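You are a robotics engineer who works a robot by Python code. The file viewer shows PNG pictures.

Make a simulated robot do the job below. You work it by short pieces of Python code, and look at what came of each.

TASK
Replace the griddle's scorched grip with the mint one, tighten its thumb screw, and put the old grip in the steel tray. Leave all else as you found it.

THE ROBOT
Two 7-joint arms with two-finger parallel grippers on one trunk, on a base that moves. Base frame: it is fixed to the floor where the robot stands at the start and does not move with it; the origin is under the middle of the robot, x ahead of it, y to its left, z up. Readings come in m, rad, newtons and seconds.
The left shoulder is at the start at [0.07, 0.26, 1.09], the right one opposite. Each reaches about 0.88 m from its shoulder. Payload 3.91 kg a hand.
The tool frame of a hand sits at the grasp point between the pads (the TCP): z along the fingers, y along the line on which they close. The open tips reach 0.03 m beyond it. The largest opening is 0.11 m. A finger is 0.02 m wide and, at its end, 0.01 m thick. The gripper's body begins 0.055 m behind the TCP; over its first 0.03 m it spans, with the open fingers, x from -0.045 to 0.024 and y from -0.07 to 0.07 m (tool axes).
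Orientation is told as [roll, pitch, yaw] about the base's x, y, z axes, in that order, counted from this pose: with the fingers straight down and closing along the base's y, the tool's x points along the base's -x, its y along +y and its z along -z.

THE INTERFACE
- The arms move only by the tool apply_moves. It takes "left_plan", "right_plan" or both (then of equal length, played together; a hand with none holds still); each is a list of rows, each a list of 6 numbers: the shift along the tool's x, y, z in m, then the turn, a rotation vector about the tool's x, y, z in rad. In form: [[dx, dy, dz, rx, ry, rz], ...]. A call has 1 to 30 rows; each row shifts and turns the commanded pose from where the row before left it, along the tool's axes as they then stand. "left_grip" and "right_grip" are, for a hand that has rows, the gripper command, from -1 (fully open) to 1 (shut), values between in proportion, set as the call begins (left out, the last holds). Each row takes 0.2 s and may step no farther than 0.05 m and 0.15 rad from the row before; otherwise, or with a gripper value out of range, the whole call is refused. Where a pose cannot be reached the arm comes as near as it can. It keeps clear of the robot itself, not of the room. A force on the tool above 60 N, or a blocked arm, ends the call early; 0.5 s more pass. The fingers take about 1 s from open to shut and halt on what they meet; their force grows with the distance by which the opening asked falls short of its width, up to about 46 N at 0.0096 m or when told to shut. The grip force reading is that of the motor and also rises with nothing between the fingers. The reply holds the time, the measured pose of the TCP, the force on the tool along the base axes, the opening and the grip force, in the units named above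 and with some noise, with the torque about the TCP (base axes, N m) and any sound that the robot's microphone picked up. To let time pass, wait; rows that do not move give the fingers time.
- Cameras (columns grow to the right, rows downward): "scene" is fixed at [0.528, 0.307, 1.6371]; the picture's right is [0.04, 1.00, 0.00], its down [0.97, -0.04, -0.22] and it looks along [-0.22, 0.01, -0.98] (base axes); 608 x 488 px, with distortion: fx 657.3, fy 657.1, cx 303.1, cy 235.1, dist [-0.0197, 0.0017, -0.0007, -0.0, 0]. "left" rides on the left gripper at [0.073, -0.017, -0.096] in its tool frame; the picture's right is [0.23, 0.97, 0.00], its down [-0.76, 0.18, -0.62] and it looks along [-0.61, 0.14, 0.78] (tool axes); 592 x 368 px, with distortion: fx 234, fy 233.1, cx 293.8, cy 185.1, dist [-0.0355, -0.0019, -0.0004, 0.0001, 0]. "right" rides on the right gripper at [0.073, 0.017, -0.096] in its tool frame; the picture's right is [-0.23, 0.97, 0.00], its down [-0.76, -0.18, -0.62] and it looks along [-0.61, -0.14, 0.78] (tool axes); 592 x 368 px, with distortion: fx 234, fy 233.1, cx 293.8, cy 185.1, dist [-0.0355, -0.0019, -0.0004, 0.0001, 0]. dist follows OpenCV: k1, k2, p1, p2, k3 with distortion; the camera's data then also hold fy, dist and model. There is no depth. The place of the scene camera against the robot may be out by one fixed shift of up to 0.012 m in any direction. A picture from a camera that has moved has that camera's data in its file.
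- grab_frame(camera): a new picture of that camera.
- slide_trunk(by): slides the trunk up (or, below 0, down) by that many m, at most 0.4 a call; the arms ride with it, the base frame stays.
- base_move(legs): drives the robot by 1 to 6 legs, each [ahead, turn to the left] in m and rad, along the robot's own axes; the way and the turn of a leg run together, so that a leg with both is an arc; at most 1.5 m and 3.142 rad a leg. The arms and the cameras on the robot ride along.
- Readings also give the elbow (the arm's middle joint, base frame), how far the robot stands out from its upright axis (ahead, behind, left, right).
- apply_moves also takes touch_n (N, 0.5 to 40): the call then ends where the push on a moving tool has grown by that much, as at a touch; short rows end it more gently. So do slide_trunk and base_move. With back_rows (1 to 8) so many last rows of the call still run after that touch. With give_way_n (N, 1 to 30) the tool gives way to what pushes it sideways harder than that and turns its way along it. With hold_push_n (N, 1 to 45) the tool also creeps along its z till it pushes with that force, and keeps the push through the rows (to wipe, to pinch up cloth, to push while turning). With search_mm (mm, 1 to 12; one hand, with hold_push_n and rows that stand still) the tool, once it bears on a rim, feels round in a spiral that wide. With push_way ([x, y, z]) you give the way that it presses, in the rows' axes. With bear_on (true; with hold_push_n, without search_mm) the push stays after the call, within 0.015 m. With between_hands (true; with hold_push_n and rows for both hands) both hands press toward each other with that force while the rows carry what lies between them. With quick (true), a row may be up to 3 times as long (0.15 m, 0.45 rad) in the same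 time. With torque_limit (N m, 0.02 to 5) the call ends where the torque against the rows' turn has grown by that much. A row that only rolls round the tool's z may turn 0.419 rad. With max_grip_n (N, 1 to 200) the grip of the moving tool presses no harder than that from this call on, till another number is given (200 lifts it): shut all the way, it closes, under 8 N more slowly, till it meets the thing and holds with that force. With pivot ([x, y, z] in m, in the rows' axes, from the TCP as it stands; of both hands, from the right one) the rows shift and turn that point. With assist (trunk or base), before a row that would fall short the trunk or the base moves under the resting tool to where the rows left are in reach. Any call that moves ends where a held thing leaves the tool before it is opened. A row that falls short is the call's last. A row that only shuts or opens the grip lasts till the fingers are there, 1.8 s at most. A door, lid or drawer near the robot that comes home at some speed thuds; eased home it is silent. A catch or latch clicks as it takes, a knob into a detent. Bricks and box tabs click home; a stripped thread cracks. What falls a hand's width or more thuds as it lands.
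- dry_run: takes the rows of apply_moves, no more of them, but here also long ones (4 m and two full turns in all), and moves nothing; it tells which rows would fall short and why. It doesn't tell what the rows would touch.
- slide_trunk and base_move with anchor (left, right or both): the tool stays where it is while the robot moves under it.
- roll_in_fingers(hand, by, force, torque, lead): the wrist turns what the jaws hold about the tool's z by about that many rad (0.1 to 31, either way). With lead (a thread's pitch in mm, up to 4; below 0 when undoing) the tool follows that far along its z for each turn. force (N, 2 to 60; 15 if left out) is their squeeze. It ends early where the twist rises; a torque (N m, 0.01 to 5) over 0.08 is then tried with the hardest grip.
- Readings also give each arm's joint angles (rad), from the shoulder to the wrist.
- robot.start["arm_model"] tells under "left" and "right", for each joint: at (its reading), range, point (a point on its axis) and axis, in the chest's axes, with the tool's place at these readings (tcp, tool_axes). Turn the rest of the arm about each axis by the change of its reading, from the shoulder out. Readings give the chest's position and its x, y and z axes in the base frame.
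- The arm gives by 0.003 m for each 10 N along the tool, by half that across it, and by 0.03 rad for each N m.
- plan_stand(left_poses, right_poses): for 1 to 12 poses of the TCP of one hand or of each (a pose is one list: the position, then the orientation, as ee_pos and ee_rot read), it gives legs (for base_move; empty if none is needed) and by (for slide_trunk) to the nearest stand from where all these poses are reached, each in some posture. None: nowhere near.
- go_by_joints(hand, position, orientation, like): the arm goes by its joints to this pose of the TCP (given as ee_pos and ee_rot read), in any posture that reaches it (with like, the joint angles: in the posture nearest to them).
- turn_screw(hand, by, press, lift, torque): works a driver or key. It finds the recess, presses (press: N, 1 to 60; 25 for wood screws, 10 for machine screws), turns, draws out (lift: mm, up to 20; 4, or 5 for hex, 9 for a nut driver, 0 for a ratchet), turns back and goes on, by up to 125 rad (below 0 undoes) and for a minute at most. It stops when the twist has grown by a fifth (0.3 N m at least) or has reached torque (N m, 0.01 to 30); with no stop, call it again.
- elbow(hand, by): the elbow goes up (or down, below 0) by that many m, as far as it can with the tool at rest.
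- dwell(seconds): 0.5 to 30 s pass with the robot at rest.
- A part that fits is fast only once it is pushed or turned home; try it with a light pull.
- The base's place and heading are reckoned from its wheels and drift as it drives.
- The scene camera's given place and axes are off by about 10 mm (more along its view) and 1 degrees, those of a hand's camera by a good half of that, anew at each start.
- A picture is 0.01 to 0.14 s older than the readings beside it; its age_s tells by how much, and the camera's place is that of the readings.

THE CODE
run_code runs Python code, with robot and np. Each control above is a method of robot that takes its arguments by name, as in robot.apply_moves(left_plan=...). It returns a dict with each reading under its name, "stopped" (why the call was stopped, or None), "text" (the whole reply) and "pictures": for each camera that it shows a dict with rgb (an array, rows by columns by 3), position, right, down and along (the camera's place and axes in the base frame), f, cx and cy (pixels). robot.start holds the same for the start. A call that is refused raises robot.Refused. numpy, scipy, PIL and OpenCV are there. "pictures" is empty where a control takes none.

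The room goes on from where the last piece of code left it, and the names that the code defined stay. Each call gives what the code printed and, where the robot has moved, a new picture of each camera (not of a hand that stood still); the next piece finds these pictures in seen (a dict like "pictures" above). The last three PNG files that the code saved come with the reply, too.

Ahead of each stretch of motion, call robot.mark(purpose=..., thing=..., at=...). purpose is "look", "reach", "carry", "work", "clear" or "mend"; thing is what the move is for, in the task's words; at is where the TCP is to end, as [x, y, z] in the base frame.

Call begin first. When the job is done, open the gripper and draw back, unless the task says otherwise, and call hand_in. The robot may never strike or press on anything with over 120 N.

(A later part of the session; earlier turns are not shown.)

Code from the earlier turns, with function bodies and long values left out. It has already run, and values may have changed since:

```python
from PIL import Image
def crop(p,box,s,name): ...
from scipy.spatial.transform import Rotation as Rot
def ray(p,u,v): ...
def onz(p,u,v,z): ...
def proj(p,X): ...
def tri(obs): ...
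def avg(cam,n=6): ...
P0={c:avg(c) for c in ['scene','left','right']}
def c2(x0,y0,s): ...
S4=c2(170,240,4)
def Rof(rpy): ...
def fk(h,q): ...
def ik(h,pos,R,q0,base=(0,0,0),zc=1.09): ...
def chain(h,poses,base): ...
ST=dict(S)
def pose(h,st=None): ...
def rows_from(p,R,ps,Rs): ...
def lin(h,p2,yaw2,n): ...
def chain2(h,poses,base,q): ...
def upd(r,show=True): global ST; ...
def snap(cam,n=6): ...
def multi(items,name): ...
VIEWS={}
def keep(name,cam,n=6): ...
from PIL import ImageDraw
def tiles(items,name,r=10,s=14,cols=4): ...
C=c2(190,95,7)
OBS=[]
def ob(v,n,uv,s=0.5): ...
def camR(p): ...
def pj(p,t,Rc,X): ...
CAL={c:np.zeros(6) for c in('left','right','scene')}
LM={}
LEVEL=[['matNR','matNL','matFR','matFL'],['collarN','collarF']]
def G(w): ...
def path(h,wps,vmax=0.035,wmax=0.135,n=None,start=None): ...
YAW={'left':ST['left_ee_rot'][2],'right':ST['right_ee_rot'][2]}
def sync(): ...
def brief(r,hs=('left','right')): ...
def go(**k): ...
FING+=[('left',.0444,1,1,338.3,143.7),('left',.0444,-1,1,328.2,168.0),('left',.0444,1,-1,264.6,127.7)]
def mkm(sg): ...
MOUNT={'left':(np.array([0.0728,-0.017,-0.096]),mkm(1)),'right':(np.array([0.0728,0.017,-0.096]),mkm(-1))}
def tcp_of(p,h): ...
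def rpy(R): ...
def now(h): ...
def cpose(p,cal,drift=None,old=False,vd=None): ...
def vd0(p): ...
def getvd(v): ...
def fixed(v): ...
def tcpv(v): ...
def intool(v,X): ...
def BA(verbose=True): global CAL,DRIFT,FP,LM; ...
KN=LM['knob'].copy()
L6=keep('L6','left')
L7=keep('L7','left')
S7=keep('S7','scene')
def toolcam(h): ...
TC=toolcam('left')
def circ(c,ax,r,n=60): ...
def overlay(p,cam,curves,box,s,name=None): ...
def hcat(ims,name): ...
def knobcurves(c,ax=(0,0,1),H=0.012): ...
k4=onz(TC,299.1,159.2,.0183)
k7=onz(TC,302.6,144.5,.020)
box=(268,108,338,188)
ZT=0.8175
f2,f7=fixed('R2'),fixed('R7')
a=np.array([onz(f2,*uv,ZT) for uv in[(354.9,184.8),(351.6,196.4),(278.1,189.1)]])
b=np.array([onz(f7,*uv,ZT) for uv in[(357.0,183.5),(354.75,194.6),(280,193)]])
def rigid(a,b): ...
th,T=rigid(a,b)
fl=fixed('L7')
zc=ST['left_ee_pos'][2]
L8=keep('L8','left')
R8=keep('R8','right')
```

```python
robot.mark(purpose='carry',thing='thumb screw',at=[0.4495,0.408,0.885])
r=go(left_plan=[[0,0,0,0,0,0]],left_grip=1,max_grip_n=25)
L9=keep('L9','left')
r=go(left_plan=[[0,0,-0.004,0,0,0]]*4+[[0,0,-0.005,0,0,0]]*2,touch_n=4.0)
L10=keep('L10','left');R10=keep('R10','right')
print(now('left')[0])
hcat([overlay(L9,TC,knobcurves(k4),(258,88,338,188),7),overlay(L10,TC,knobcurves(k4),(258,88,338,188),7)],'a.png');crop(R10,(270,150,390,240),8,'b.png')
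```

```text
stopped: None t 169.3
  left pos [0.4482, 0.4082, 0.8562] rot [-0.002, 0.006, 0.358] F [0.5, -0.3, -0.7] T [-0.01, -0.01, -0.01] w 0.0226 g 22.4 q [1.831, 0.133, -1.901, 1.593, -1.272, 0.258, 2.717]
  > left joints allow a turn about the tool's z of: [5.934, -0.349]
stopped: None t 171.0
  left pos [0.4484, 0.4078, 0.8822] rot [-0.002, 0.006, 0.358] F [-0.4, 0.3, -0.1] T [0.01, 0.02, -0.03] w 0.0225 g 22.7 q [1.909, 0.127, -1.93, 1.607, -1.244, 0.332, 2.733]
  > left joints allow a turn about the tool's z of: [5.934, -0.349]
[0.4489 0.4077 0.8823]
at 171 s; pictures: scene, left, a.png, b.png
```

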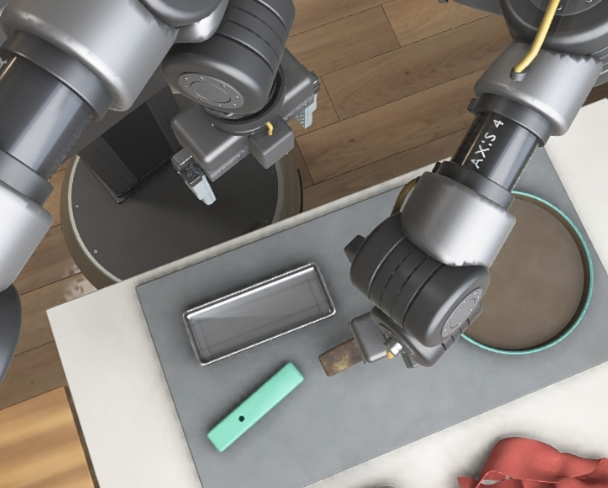

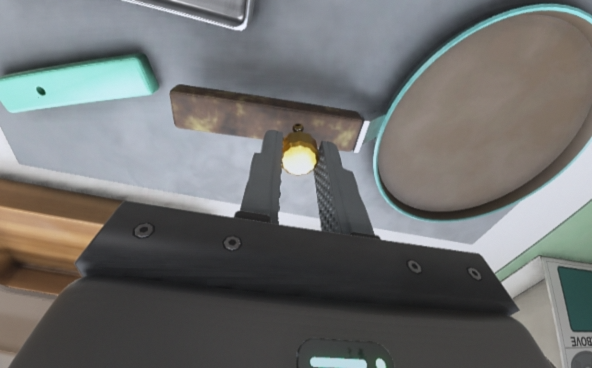

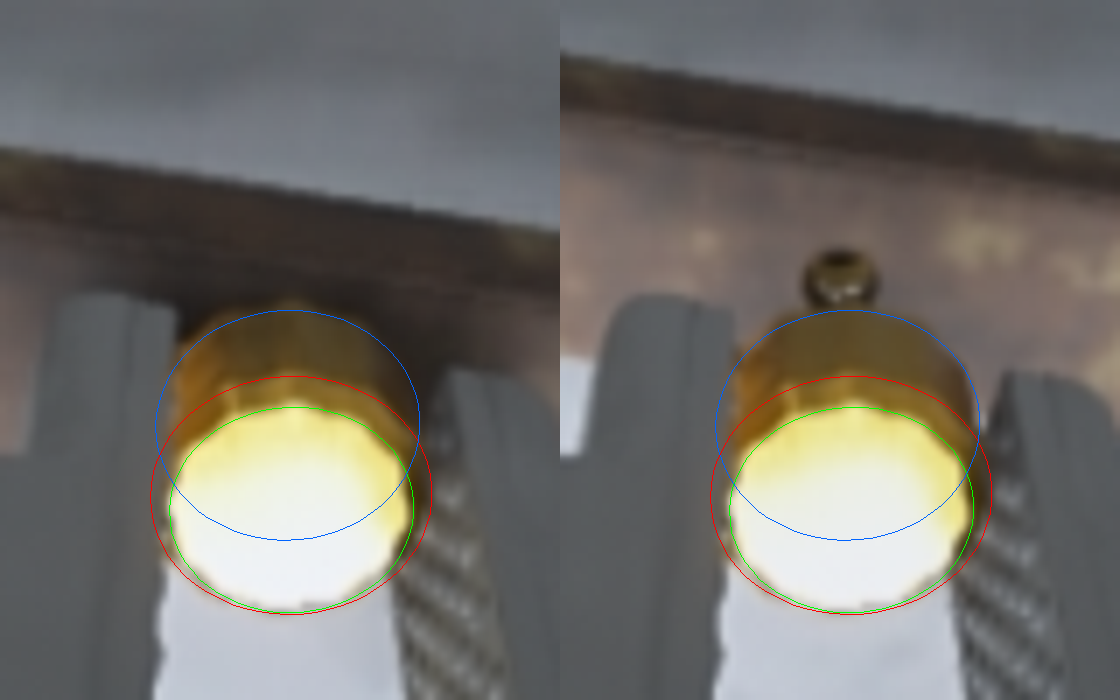

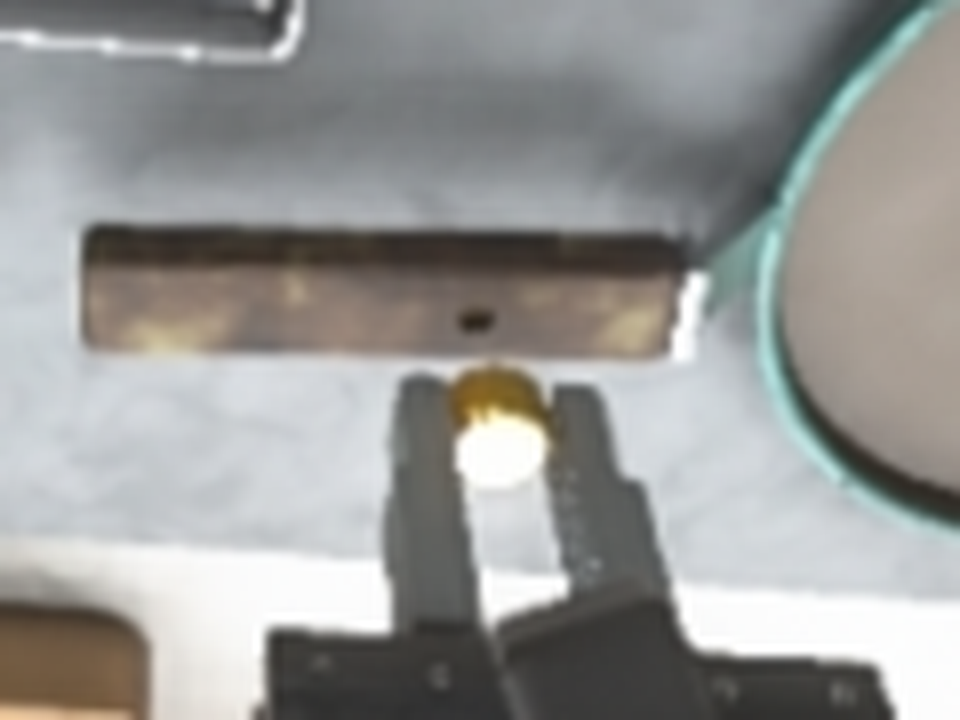

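```python
fl=fixed('L10');H1=onz(fl,297.6,127.2,ZT);print('hole',H1,onz(fixed('R10'),270+477/8-.5,150+321/8-.5,ZT))
HA=np.radians(115.2);U=np.array([np.cos(HA),np.sin(HA),0]);HYR=HA-np.pi
def vcam(h,p,yaw):
    R=Rof([0,0,yaw]);T_=toolcam(h);q=dict(T_);q['position']=np.array(p)+R@T_['position']
    for k in('right','down','along'): q[k]=R@T_[k]
    return q
for pk,yw in[([0.335,0.575,0.885],0.36),([0.33,0.565,0.885],0.1),([0.32,0.56,0.875],0.0)]:
    vc=vcam('left',pk,yw);print(pk,yw,np.linalg.norm((pk-H1)[:2]),proj(vc,[H1+U*s-[0,0,.01] for s in(0.045,0,-0.03,-0.06,-0.09)]).round().tolist())
PARK=[0.322,0.565,0.88,0.0]
GP=H1-U*0.005
lp=path('left',[[0.42,0.445,0.89,0.3],PARK],n=9);rp=path('right',[[0.38,0.31,0.99,-0.25],[GP[0],GP[1],0.89,HYR]],n=16)
lp+=[[0]*6]*(len(rp)-len(lp))
print(robot.dry_run(left_plan=lp,right_plan=rp)['text'])
```

```text
hole [0.449  0.4083 0.8175] [0.4519 0.4089 0.8175]
[0.335, 0.575, 0.885] 0.36 0.2019952872309202 [[108.0, 131.0], [54.0, 124.0], [19.0, 120.0], [-15.0, 117.0], [-45.0, 114.0]]
[0.33, 0.565, 0.885] 0.1 0.19680576870961217 [[148.0, 177.0], [105.0, 181.0], [78.0, 184.0], [53.0, 186.0], [29.0, 189.0]]
[0.32, 0.56, 0.875] 0.0 0.19917454852799135 [[161.0, 203.0], [123.0, 209.0], [98.0, 213.0], [75.0, 217.0], [54.0, 221.0]]
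every row is in reach
at 171 s; pictures: scene
```

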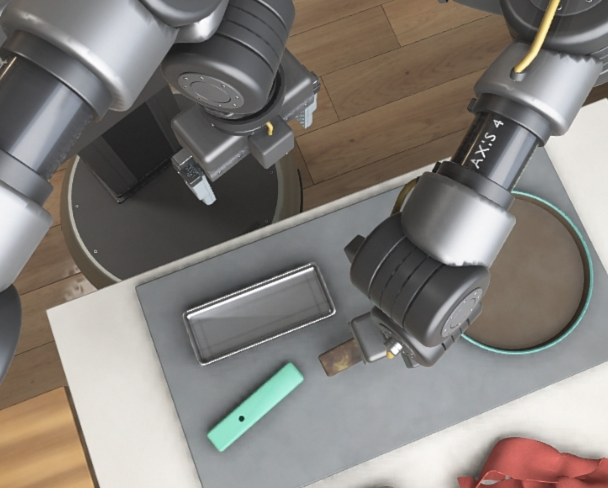

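```python
PARK=[0.328,0.567,0.882,0.15]
lp=path('left',[[0.42,0.445,0.887,0.32],PARK],n=8);rp=path('right',[[0.38,0.31,0.99,-0.25],[GP[0],GP[1],0.885,HYR]],n=16)
lp+=[[0]*6]*(len(rp)-len(lp))
robot.mark(purpose='reach',thing='scorched grip',at=[GP[0],GP[1],0.8305])
r=go(left_plan=lp,right_plan=rp,right_grip=G(0.055))
L11=keep('L11','left');R11=keep('R11','right');S11=keep('S11','scene')
crop(L11,(0,90,240,240),5,'a.png');crop(R11,(200,30,400,240),5,'b.png')
```

```text
stopped: None t 174.9
  left pos [0.3294, 0.5657, 0.8819] rot [-0.001, -0.001, 0.15] F [-1.0, -0.3, -0.4] T [0.01, -0.02, 0.0] w 0.0225 g 22.0 q [1.99, 0.571, -2.077, 1.785, -1.23, 0.286, 2.225]
  right pos [0.4522, 0.4017, 0.8851] rot [-0.003, 0.001, -1.131] F [0.7, -0.5, 0.3] T [0.04, 0.01, 0.01] w 0.0554 g 0.1 q [1.899, -0.215, -1.93, 1.262, -1.251, 0.435, -1.424]
  > left joints allow a turn about the tool's z of: [5.236, -0.698]
  > right joints allow a turn about the tool's z of: [4.538, -1.92]
at 175 s; pictures: scene, right, left, a.png, b.png
```

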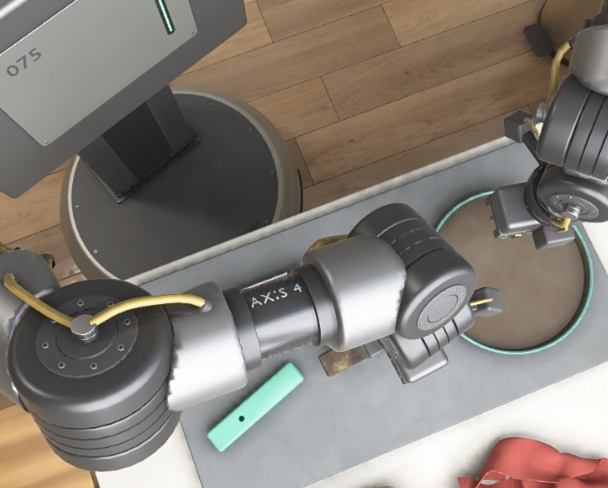

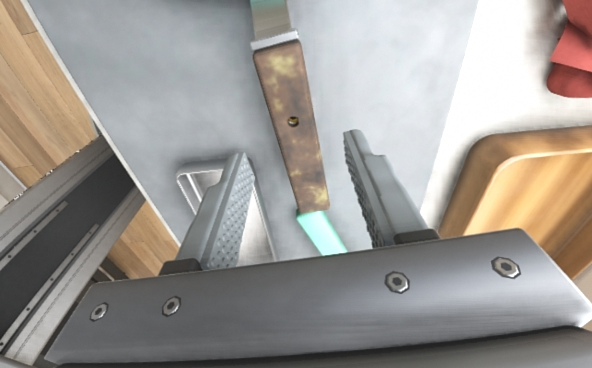

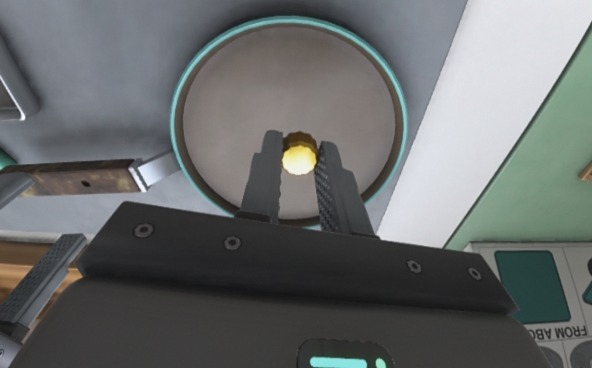

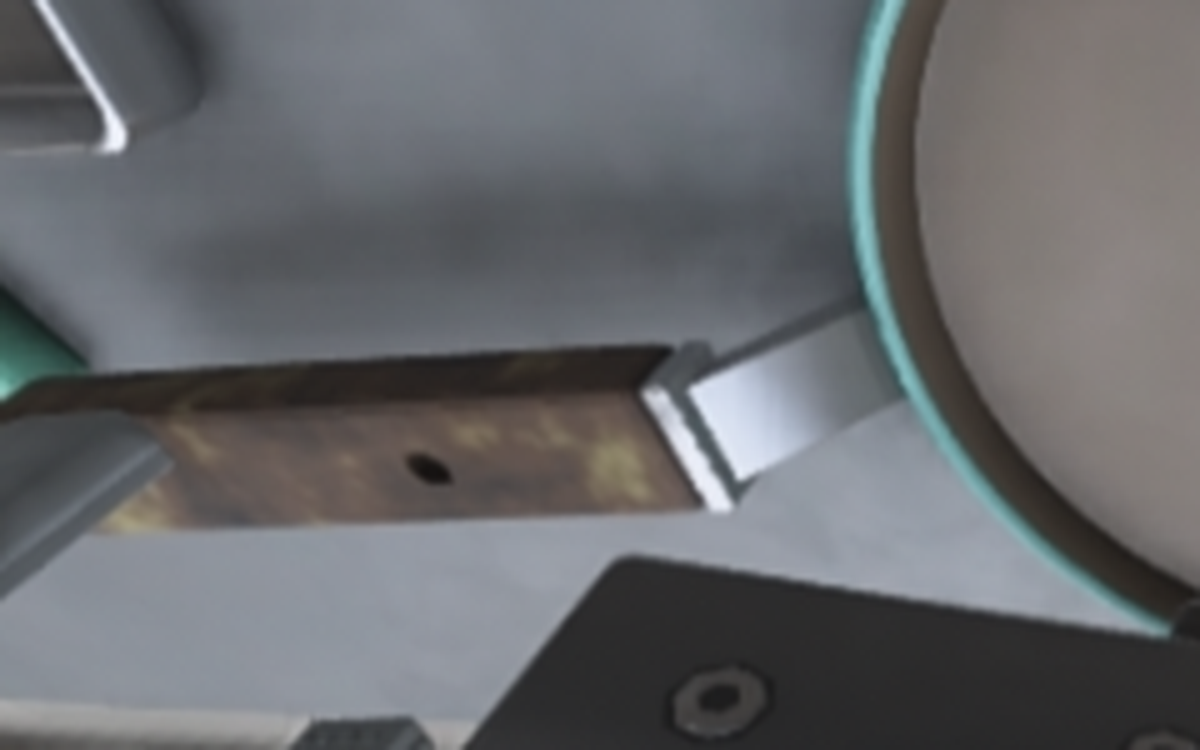

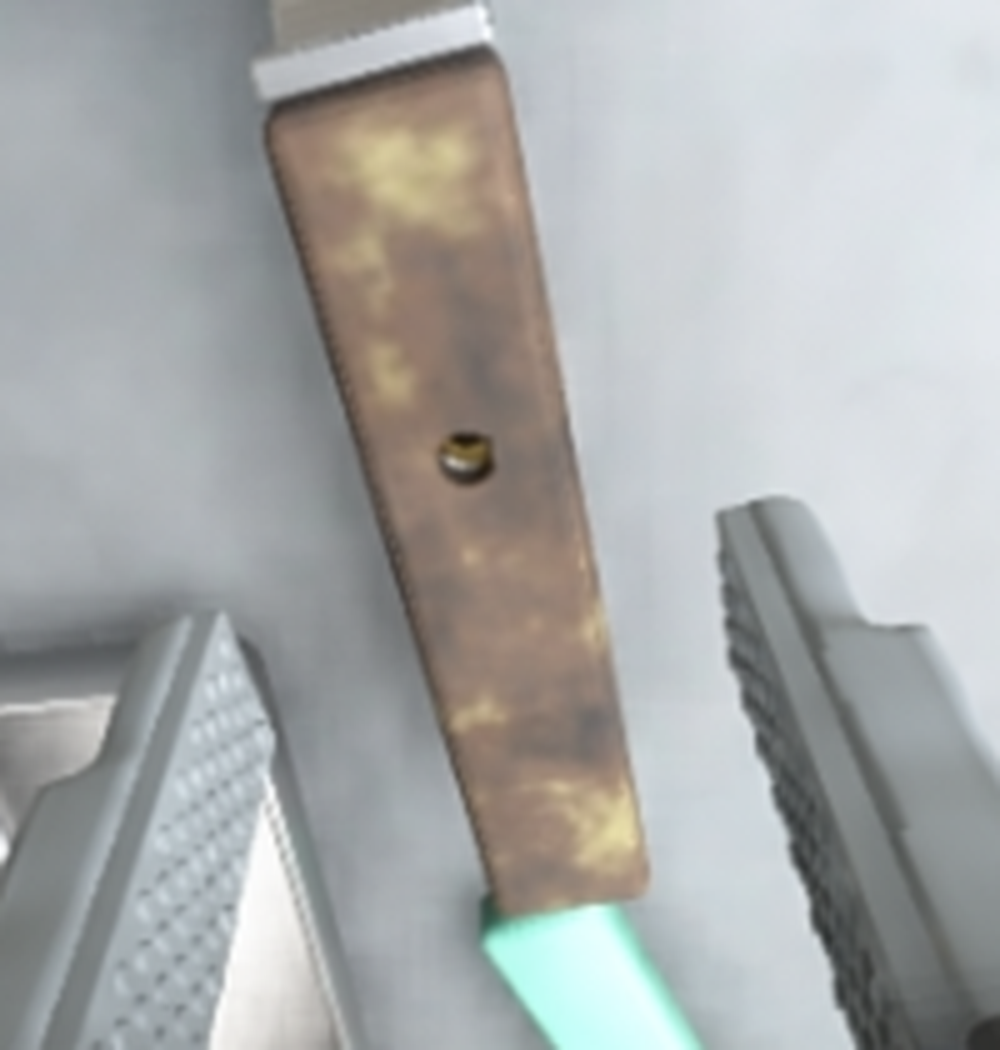

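```python
def darkc(v,u,w,r=5):
    im=VIEWS[v]['rgb'].astype(float).mean(2);u0,w0=int(round(u)),int(round(w))
    sub=im[w0-r:w0+r+1,u0-r:u0+r+1];bg=np.median(np.r_[sub[0],sub[-1],sub[:,0],sub[:,-1]]);lo=sub.min()
    m=np.clip((bg-sub)/(bg-lo)*1.6-0.3,0,1);yy,xx=np.mgrid[-r:r+1,-r:r+1]
    return (u0+(m*xx).sum()/m.sum(),w0+(m*yy).sum()/m.sum())
E=c2(0,90,5);F=c2(200,30,5)
mh={v:darkc(v,*uv,7) for v,uv in[('L10',(40.5,91)),('L8',(14,101)),('L6',(14,108)),('L7',(14,89))]};print(mh)
tiles([('L11',*darkc('L11',*E(429,469),7)),('L11',*E(648,388)),('L11',*E(722,511)),('L10',*mh['L10']),('R11',*F(466,457)),('R11',*F(256,85)),('R11',*F(491,24)),('L10',297.6,127.2),('L10',367,121),('L10',357.5,152),('R11',*F(718,510)),('R11',*F(223,612))],'a.png')
```

```text
{'L10': (np.float64(40.692260801515715), np.float64(90.81030520202644)), 'L8': (np.float64(13.672363338405713), np.float64(101.35496898045183)), 'L6': (np.float64(13.900982826249834), np.float64(108.9017026840412)), 'L7': (np.float64(13.965339615860719), np.float64(89.49007706744399))}
at 175 s; pictures: a.png
```

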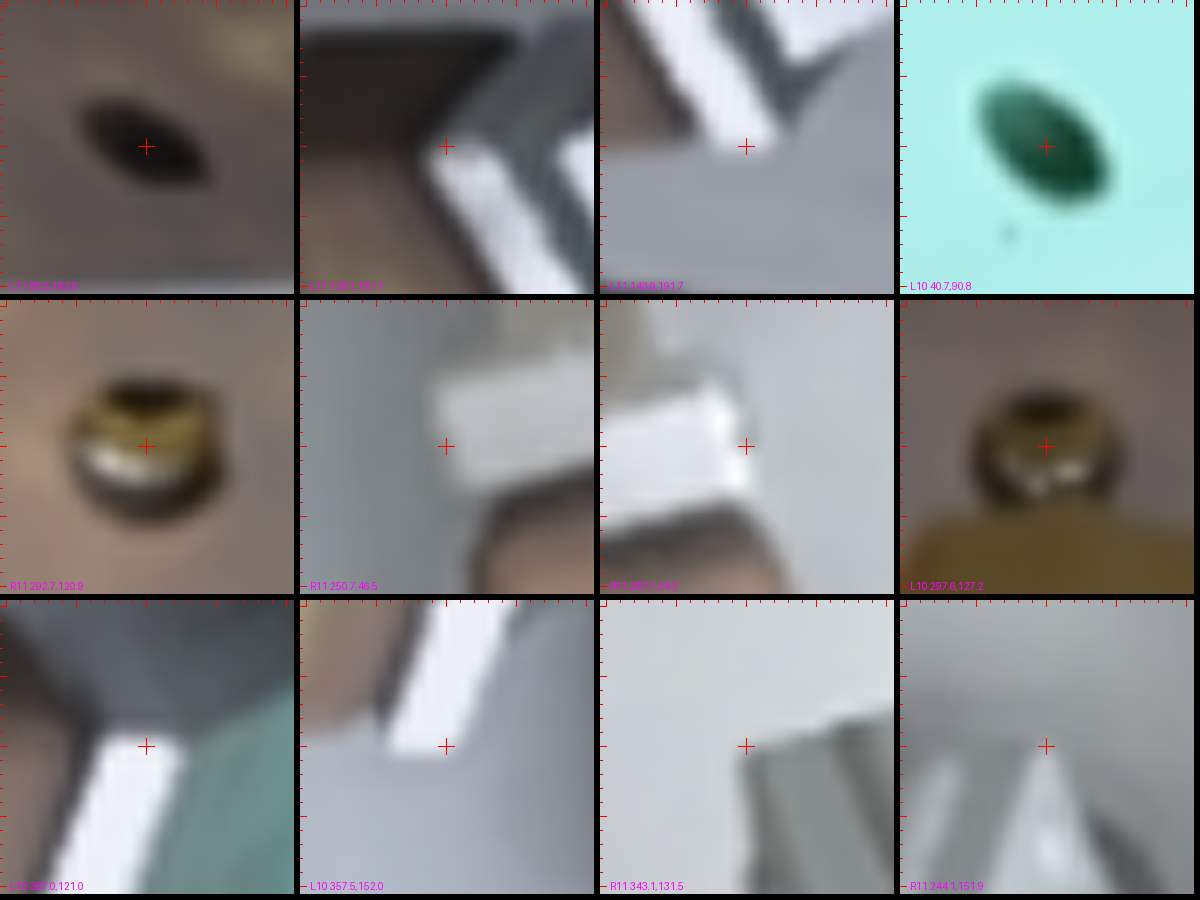

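```python
ob('L11','hole2',(85.5,183.4),.35);ob('R11','hole2',(292.8,121.3),.35);ob('L10','hole2',(297.7,128.2),.35);ob('R10','hole2',(329.1,189.6),.4)
ob('L11','colN2',(130.0,167.0));ob('L11','colF2',(143.8,192.0));ob('R11','colN2',(250.4,45.6));ob('R11','colF2',(297.2,33.7))
ob('L10','colN2',(366.7,120.3));ob('L10','colF2',(355.7,152.6));ob('R10','colN2',(357.3,183.6),.6);ob('R10','colF2',(354.6,194.8),.6)
ob('L10','hole',(40.6,90.6),.35);ob('R10','hole',C(216,618),.4)
ob('L7','colN2',(380.8,122.9));ob('L7','colF2',(367.0,157.9));ob('L7','hole',(13.9,89.3),.5)
FING+=[('right',.0554,1,1,342.7,131.9),('right',.0554,1,-1,244.2,151.8)]
LEVEL[1]=['collarN','collarF','colN2','colF2']
BA()
d=LM['colF2']-LM['colN2'];print('collar dir',np.degrees(np.arctan2(d[1],d[0]))+90)
d=(LM['colF2']+LM['colN2'])/2-LM['hole2'];print(np.degrees(np.arctan2(d[1],d[0])),np.linalg.norm(d))
fr=fixed('R11');z=LM['hole2'][2]-.002
for a,b in[((266,135),(494,905)),((505,75),(650,875))]:
    A_,B_=onz(fr,*F(*a),z),onz(fr,*F(*b),z);d=A_-B_;print(np.degrees(np.arctan2(d[1],d[0])),intool('R11',A_),intool('R11',B_))
print(intool('R11',LM['hole2']),tcpv('R11')[0],rpy(tcpv('R11')[1]))
```

```text
rms 0.5034194059387687 drift [-0.0003  0.0001  0.0105] FP [0.0097 0.0299 0.0009]
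left [-0.0042  0.0019 -0.0036 -0.0068  0.0085  0.002 ]
right [-0.0014 -0.003   0.0072 -0.0005  0.0027 -0.0067]
scene [-0.0008 -0.0097 -0.0009  0.0137 -0.0117 -0.01  ]
colF2 [0.4405 0.4588 0.8192] +- [0.0005 0.0005 0.0013]
colN2 [0.4157 0.4472 0.8187] +- [0.0005 0.0004 0.0013]
collarF [0.4448 0.4555 0.8187] +- [0.0006 0.0005 0.0014]
collarN [0.4193 0.4463 0.8187] +- [0.0005 0.0005 0.0013]
hole [0.5479 0.22   0.7902] +- [0.0009 0.0006 0.0015]
hole2 [0.4491 0.408  0.8201] +- [0.0005 0.0004 0.0013]
knob [0.4482 0.4041 0.8327] +- [0.0005 0.0005 0.0013]
matFL [0.4745 0.7451 0.7705] +- [0.0014 0.0032 0.002 ]
matFR [0.6734 0.1826 0.7705] +- [0.0023 0.0016 0.0019]
matNL [0.1749 0.6392 0.7704] +- [0.0012 0.0017 0.0019]
matNR [0.3749 0.0781 0.7705] +- [0.0009 0.001  0.0018]
tabNR [ 0.4002 -0.0464  0.7586] +- [0.0011 0.0016 0.0025]
trayFL [0.4196 0.3427 0.7931] +- [0.0008 0.0008 0.002 ]
  big ('L0', 'knob') [1.461  0.2769]
fing [ 0.  -0.2  0.   0.1  0.1 -0.2  0.2  0.1  0.1  0.2 -0.3 -0.  -0.   0.2  0.2 -0.3 -0.4 -0.3 -0.2  0.1  0.1  0.2 -0.  -0.  -0.1 -0.1]
collar dir 115.18092184430174
115.01623017176489 0.049734560288531925
115.07667694351557 [ 0.0515 -0.0146  0.0665] [-0.0797 -0.0149  0.0663]
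115.19309266955146 [0.0513 0.0144 0.0664] [-0.0783  0.0143  0.0663]
[ 0.0074 -0.0003  0.0644] [0.4527 0.4014 0.8845] [-0.0023  0.0012 -1.1305]
at 175 s; pictures: none, as the robot has not moved
```

```python
HA=np.radians(115.1);U=np.array([np.cos(HA),np.sin(HA),0]);HYR=HA-np.pi;V=np.array([np.sin(HA),-np.cos(HA),0])
GP=LM['hole2']-U*0.005;GP[2]=LM['hole2'][2]+0.013;print(GP)
c,R=tcpv('R11')
robot.mark(purpose='reach',thing='scorched grip',at=list(map(float,GP)))
r=go(right_plan=path('right',[[GP[0],GP[1],0.86,HYR],[*GP,HYR]],start=(c,R,YAW['right']),n=5),right_grip=G(0.045))
R12=keep('R12','right');L12=keep('L12','left')
fr=fixed('R12');print(tcpv('R12')[0],proj(fr,LM['hole2']))
crop(R12,(220,30,380,240),5,'a.png')
```

```text
[0.4512 0.4034 0.8331]
stopped: None t 176.2
  right pos [0.4505, 0.4031, 0.8328] rot [0.005, -0.002, -1.131] F [-0.5, 0.5, -0.6] T [0.01, 0.03, -0.01] w 0.0455 g 0.0 q [1.806, -0.236, -1.979, 1.239, -1.203, 0.36, -1.415]
  > right joints allow a turn about the tool's z of: [4.538, -1.92]
[0.4504 0.4036 0.8329] [[295.077  166.1093]]
at 176 s; pictures: scene, right, a.png
```

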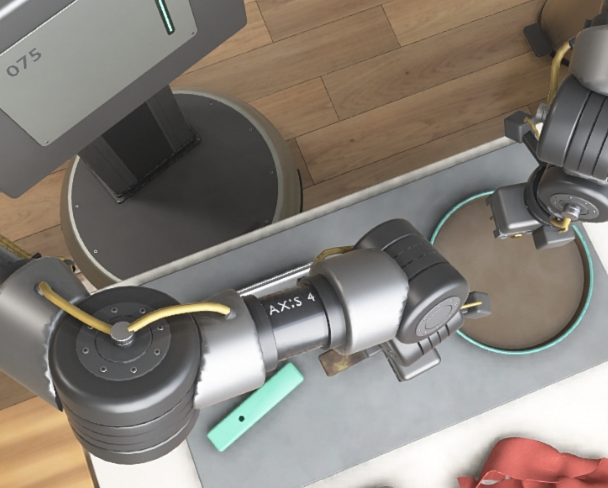

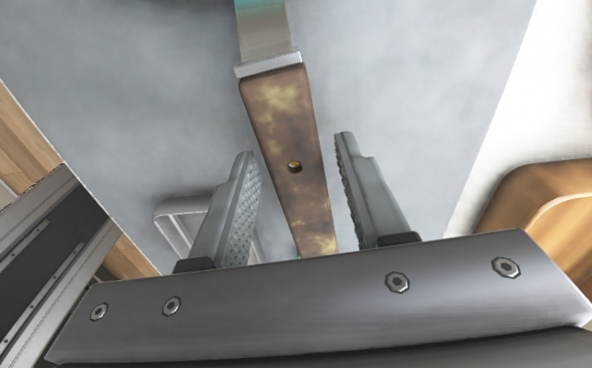

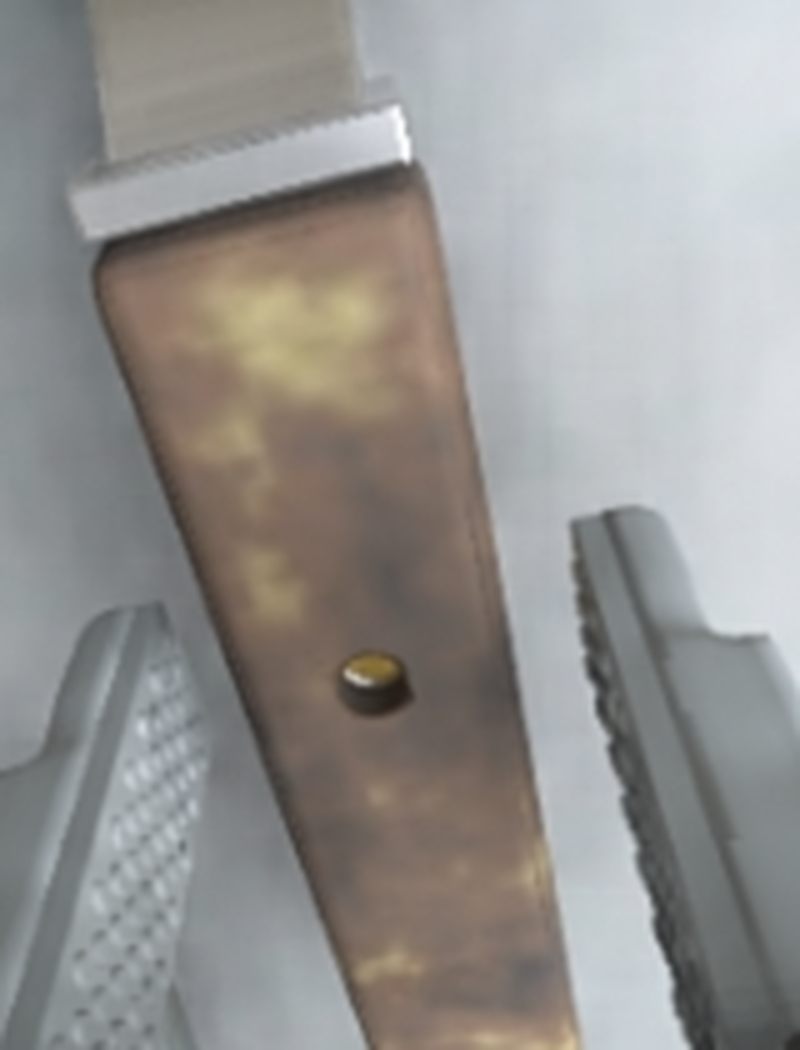

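```python
ob('R12','hole2',(294.3,166.3),.4)
robot.mark(purpose='work',thing='scorched grip',at=list(map(float,GP-U*0.10)))
r=go(right_plan=[[0,0,0,0,0,0]],right_grip=1,max_grip_n=35)
R13=keep('R13','right');L13=keep('L13','left')
r=go(right_plan=[[-0.004,0,0,0,0,0]]*3,touch_n=6)
R14=keep('R14','right');L14=keep('L14','left')
multi([(R13,(220,0,380,240),4),(R14,(220,0,380,240),4)],'a.png')
multi([(L13,(40,130,200,230),4),(L14,(40,130,200,230),4)],'b.png')
```

```text
stopped: None t 177.3
  right pos [0.4506, 0.4036, 0.8332] rot [0.003, -0.004, -1.131] F [-0.6, -0.7, 0.7] T [-0.02, 0.01, -0.01] w 0.0292 g 31.5 q [1.806, -0.239, -1.979, 1.234, -1.204, 0.363, -1.419]
  > right joints allow a turn about the tool's z of: [4.538, -1.92]
stopped: None t 178.3
  right pos [0.4552, 0.3943, 0.8319] rot [0.005, -0.002, -1.131] F [-0.6, 0.8, 0.6] T [0.0, 0.02, -0.01] w 0.0291 g 31.6 q [1.808, -0.202, -1.969, 1.293, -1.203, 0.339, -1.4]
  > right joints allow a turn about the tool's z of: [4.538, -1.92]
at 178 s; pictures: scene, right, a.png, b.png
```

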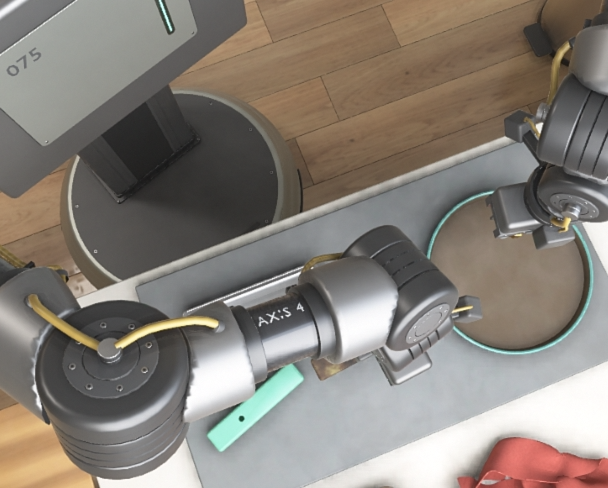

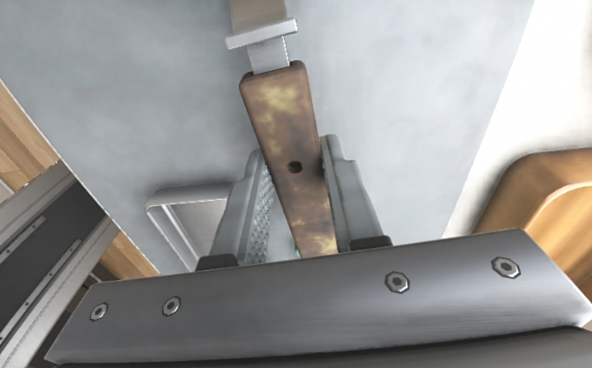

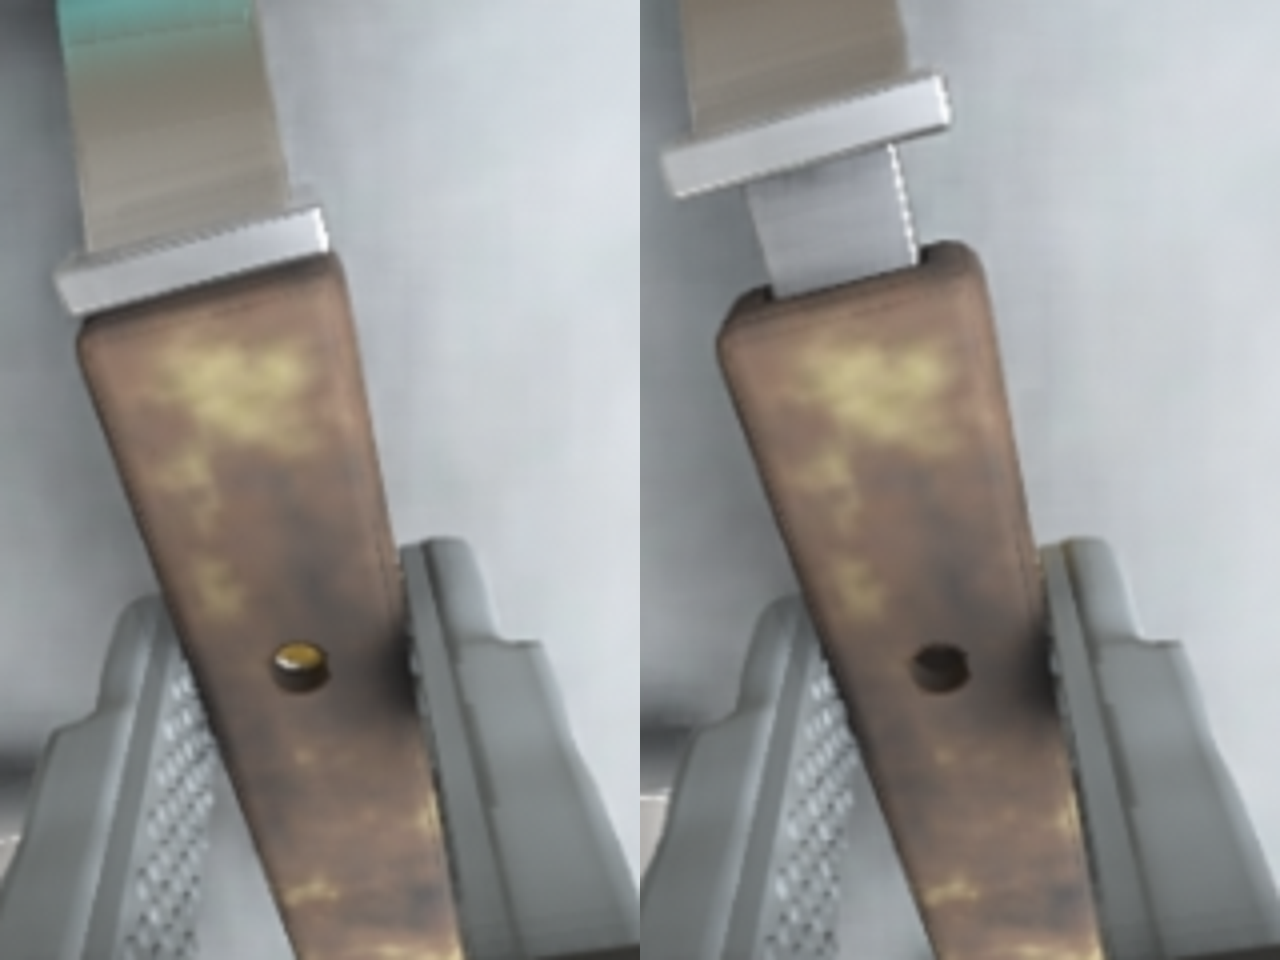

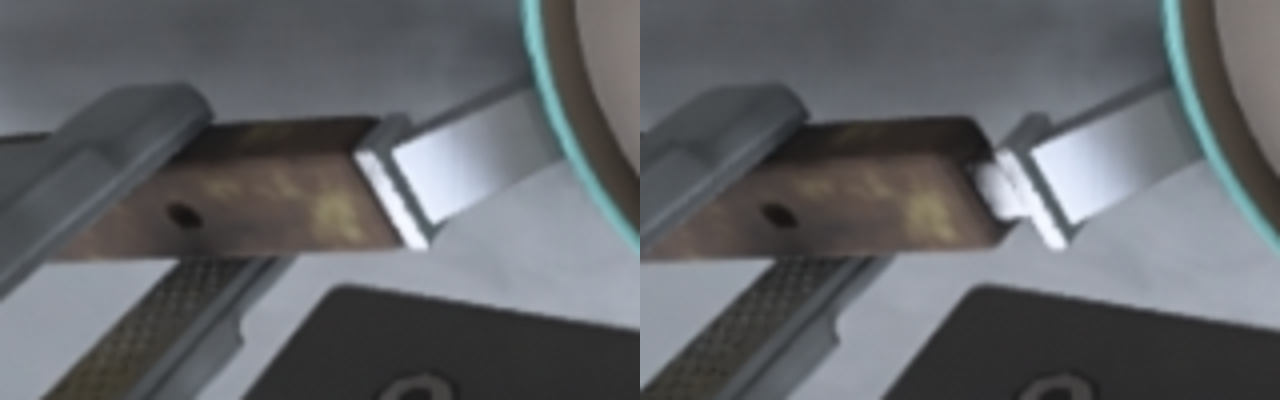

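```python
r=go(right_plan=[[-0.008,0,0,0,0,0]]+[[-0.015,0,0,0,0,0]]*3+[[-0.008,0,0,0,0,0]])
R15=keep('R15','right');L15=keep('L15','left')
crop(R15,(200,0,380,180),5,'a.png');crop(L15,(0,130,180,230),7,'b.png')
```

```text
stopped: None t 179.6
  right pos [0.4805, 0.3373, 0.8342] rot [0.003, 0.0, -1.131] F [1.0, -0.1, -0.8] T [0.02, -0.03, -0.01] w 0.0291 g 31.4 q [1.826, -0.026, -1.957, 1.552, -1.185, 0.257, -1.332]
  > right joints allow a turn about the tool's z of: [4.363, -1.92]
at 180 s; pictures: scene, right, a.png, b.png
```

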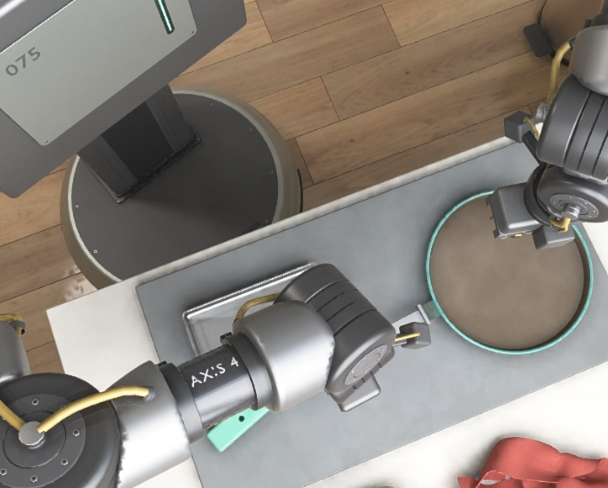

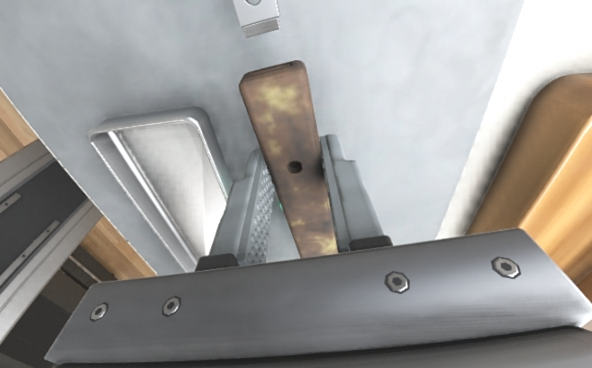

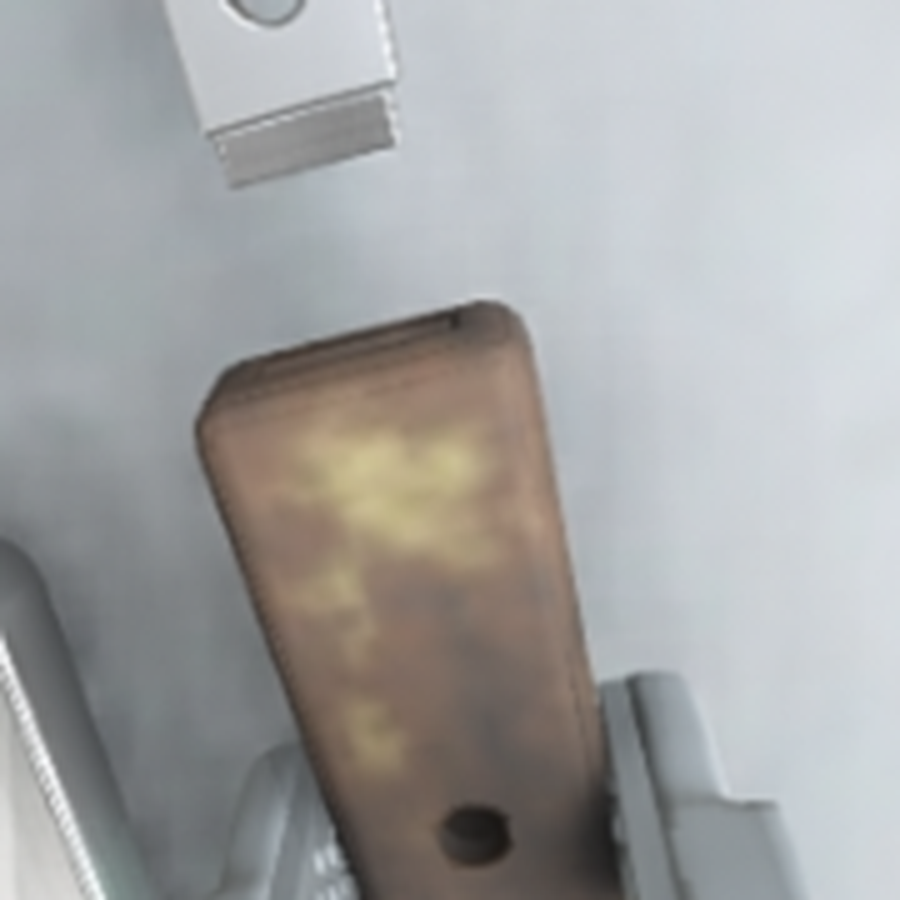

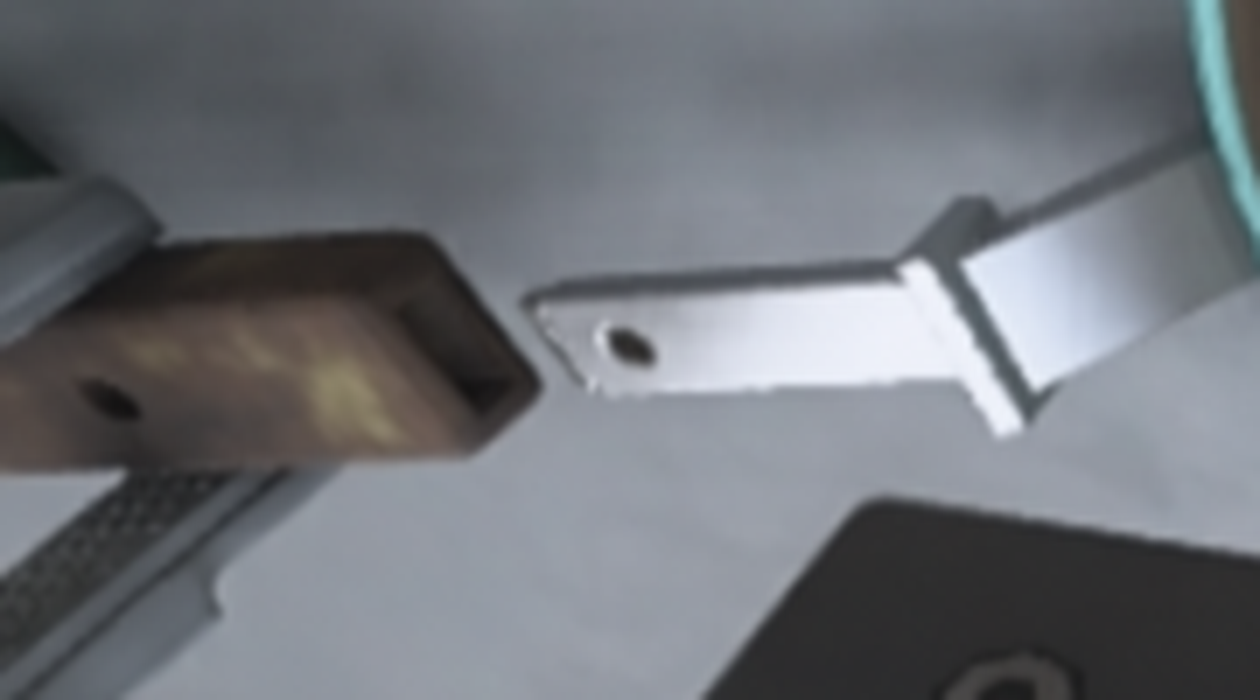

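```python
fs=fixed('S0')
tc=np.array([onz(fs,*S4(*p),0.793) for p in[(48,297),(578,86),(666,290),(125,505)]]);TRC=tc.mean(0)
d=(tc[1]+tc[2]-tc[0]-tc[3])/2;TA=np.arctan2(d[1],d[0]);UT=d/np.linalg.norm(d)
print(tc,TRC,np.degrees(TA),np.linalg.norm(d),np.linalg.norm(tc[1]-tc[2]))
TP=TRC+UT*0.016;TY=TA-np.pi
REF=tcpv('R15');print(REF[0],rpy(REF[1]))
robot.mark(purpose='carry',thing='scorched grip',at=[TP[0],TP[1],0.805])
r=go(right_plan=path('right',[[0.478,0.325,0.852,HYR],[TP[0]+0.004,TP[1]+0.005,0.852,TY],[TP[0],TP[1],0.832,TY]],vmax=0.02,start=(*REF,YAW['right'])))
R16=keep('R16','right')
```

```text
[[0.4153 0.1449 0.793 ]
 [0.3514 0.3184 0.793 ]
 [0.4193 0.3444 0.793 ]
 [0.4821 0.1701 0.793 ]] [0.417  0.2445 0.793 ] 110.02601338512949 0.18503944400320183 0.07270744066756564
[0.4807 0.3375 0.8343] [ 0.0038 -0.0015 -1.1308]
stopped: None t 181.7
  right pos [0.4103, 0.2626, 0.8303] rot [0.002, -0.001, -1.226] F [-0.3, 0.7, -1.2] T [0.02, 0.06, 0.03] w 0.0291 g 32.2 q [1.806, 0.033, -1.852, 1.984, -1.23, 0.105, -0.88]
  > right joints allow a turn about the tool's z of: [3.84, -2.094]
at 182 s; pictures: scene, right
```

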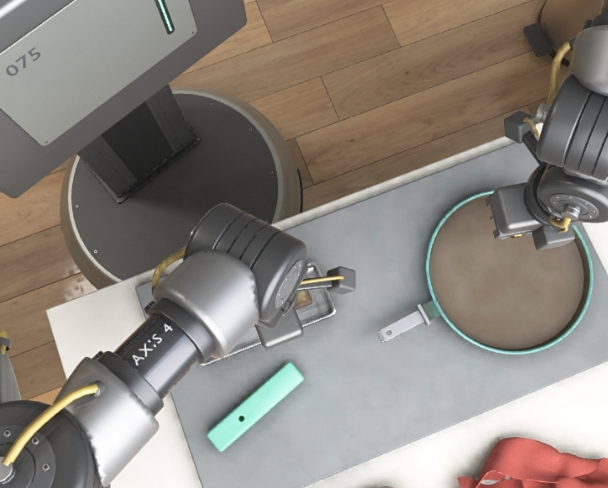

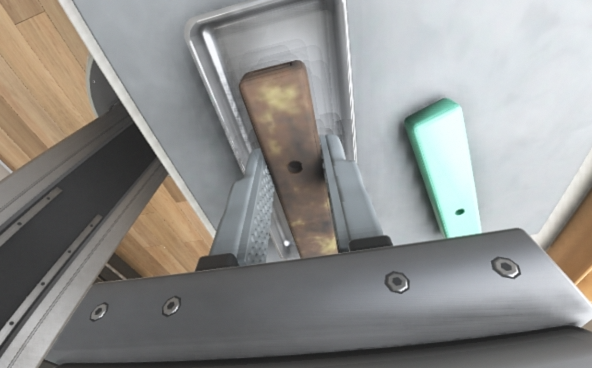

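```python
r=go(right_plan=[[-0.001,0,0.005,0,0,0]]*3+[[0,0,0.004,0,0,0]]*2+[[0,0,0.002,0,0,0]]*5,touch_n=3)
R17=keep('R17','right');S17=keep('S17','scene')
ob('R16','hole',darkc('R16',459.5,212,6),.35);ob('R17','hole',darkc('R17',*proj(fixed('R17'),LM['hole'])[0],6),.35) if proj(fixed('R17'),LM['hole'])[0][1]<226 else None
print(proj(fixed('R16'),LM['hole']),OBS[-2:])
crop(S17,(195,345,320,460),8,'a.png');crop(R16,(380,85,510,245),6,'b.png')
```

```text
stopped: stopped in row 7 (right hand): the force on the tool changed by as much as was asked; the commanded pose now lies on the row's line, as far along as the tool got t 183.5
  right pos [0.4129, 0.2574, 0.8095] rot [0.002, -0.001, -1.226] F [0.9, 0.1, -0.5] T [-0.04, -0.02, -0.01] w 0.0291 g 32.1 q [1.761, 0.033, -1.883, 1.979, -1.22, 0.054, -0.892]
  > right joints allow a turn about the tool's z of: [3.84, -2.094]
  > stopped in row 7 (right hand): the force on the tool changed by as much as was asked; the commanded pose now lies on the row's line, as far along as the tool got
[[460.7635 212.9601]] [('R12', 'hole2', 294.3, 166.3, 0.4), ('R16', 'hole', 459.5951915357856, 211.45344887919146, 0.35)]
at 184 s; pictures: scene, right, a.png, b.png
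```

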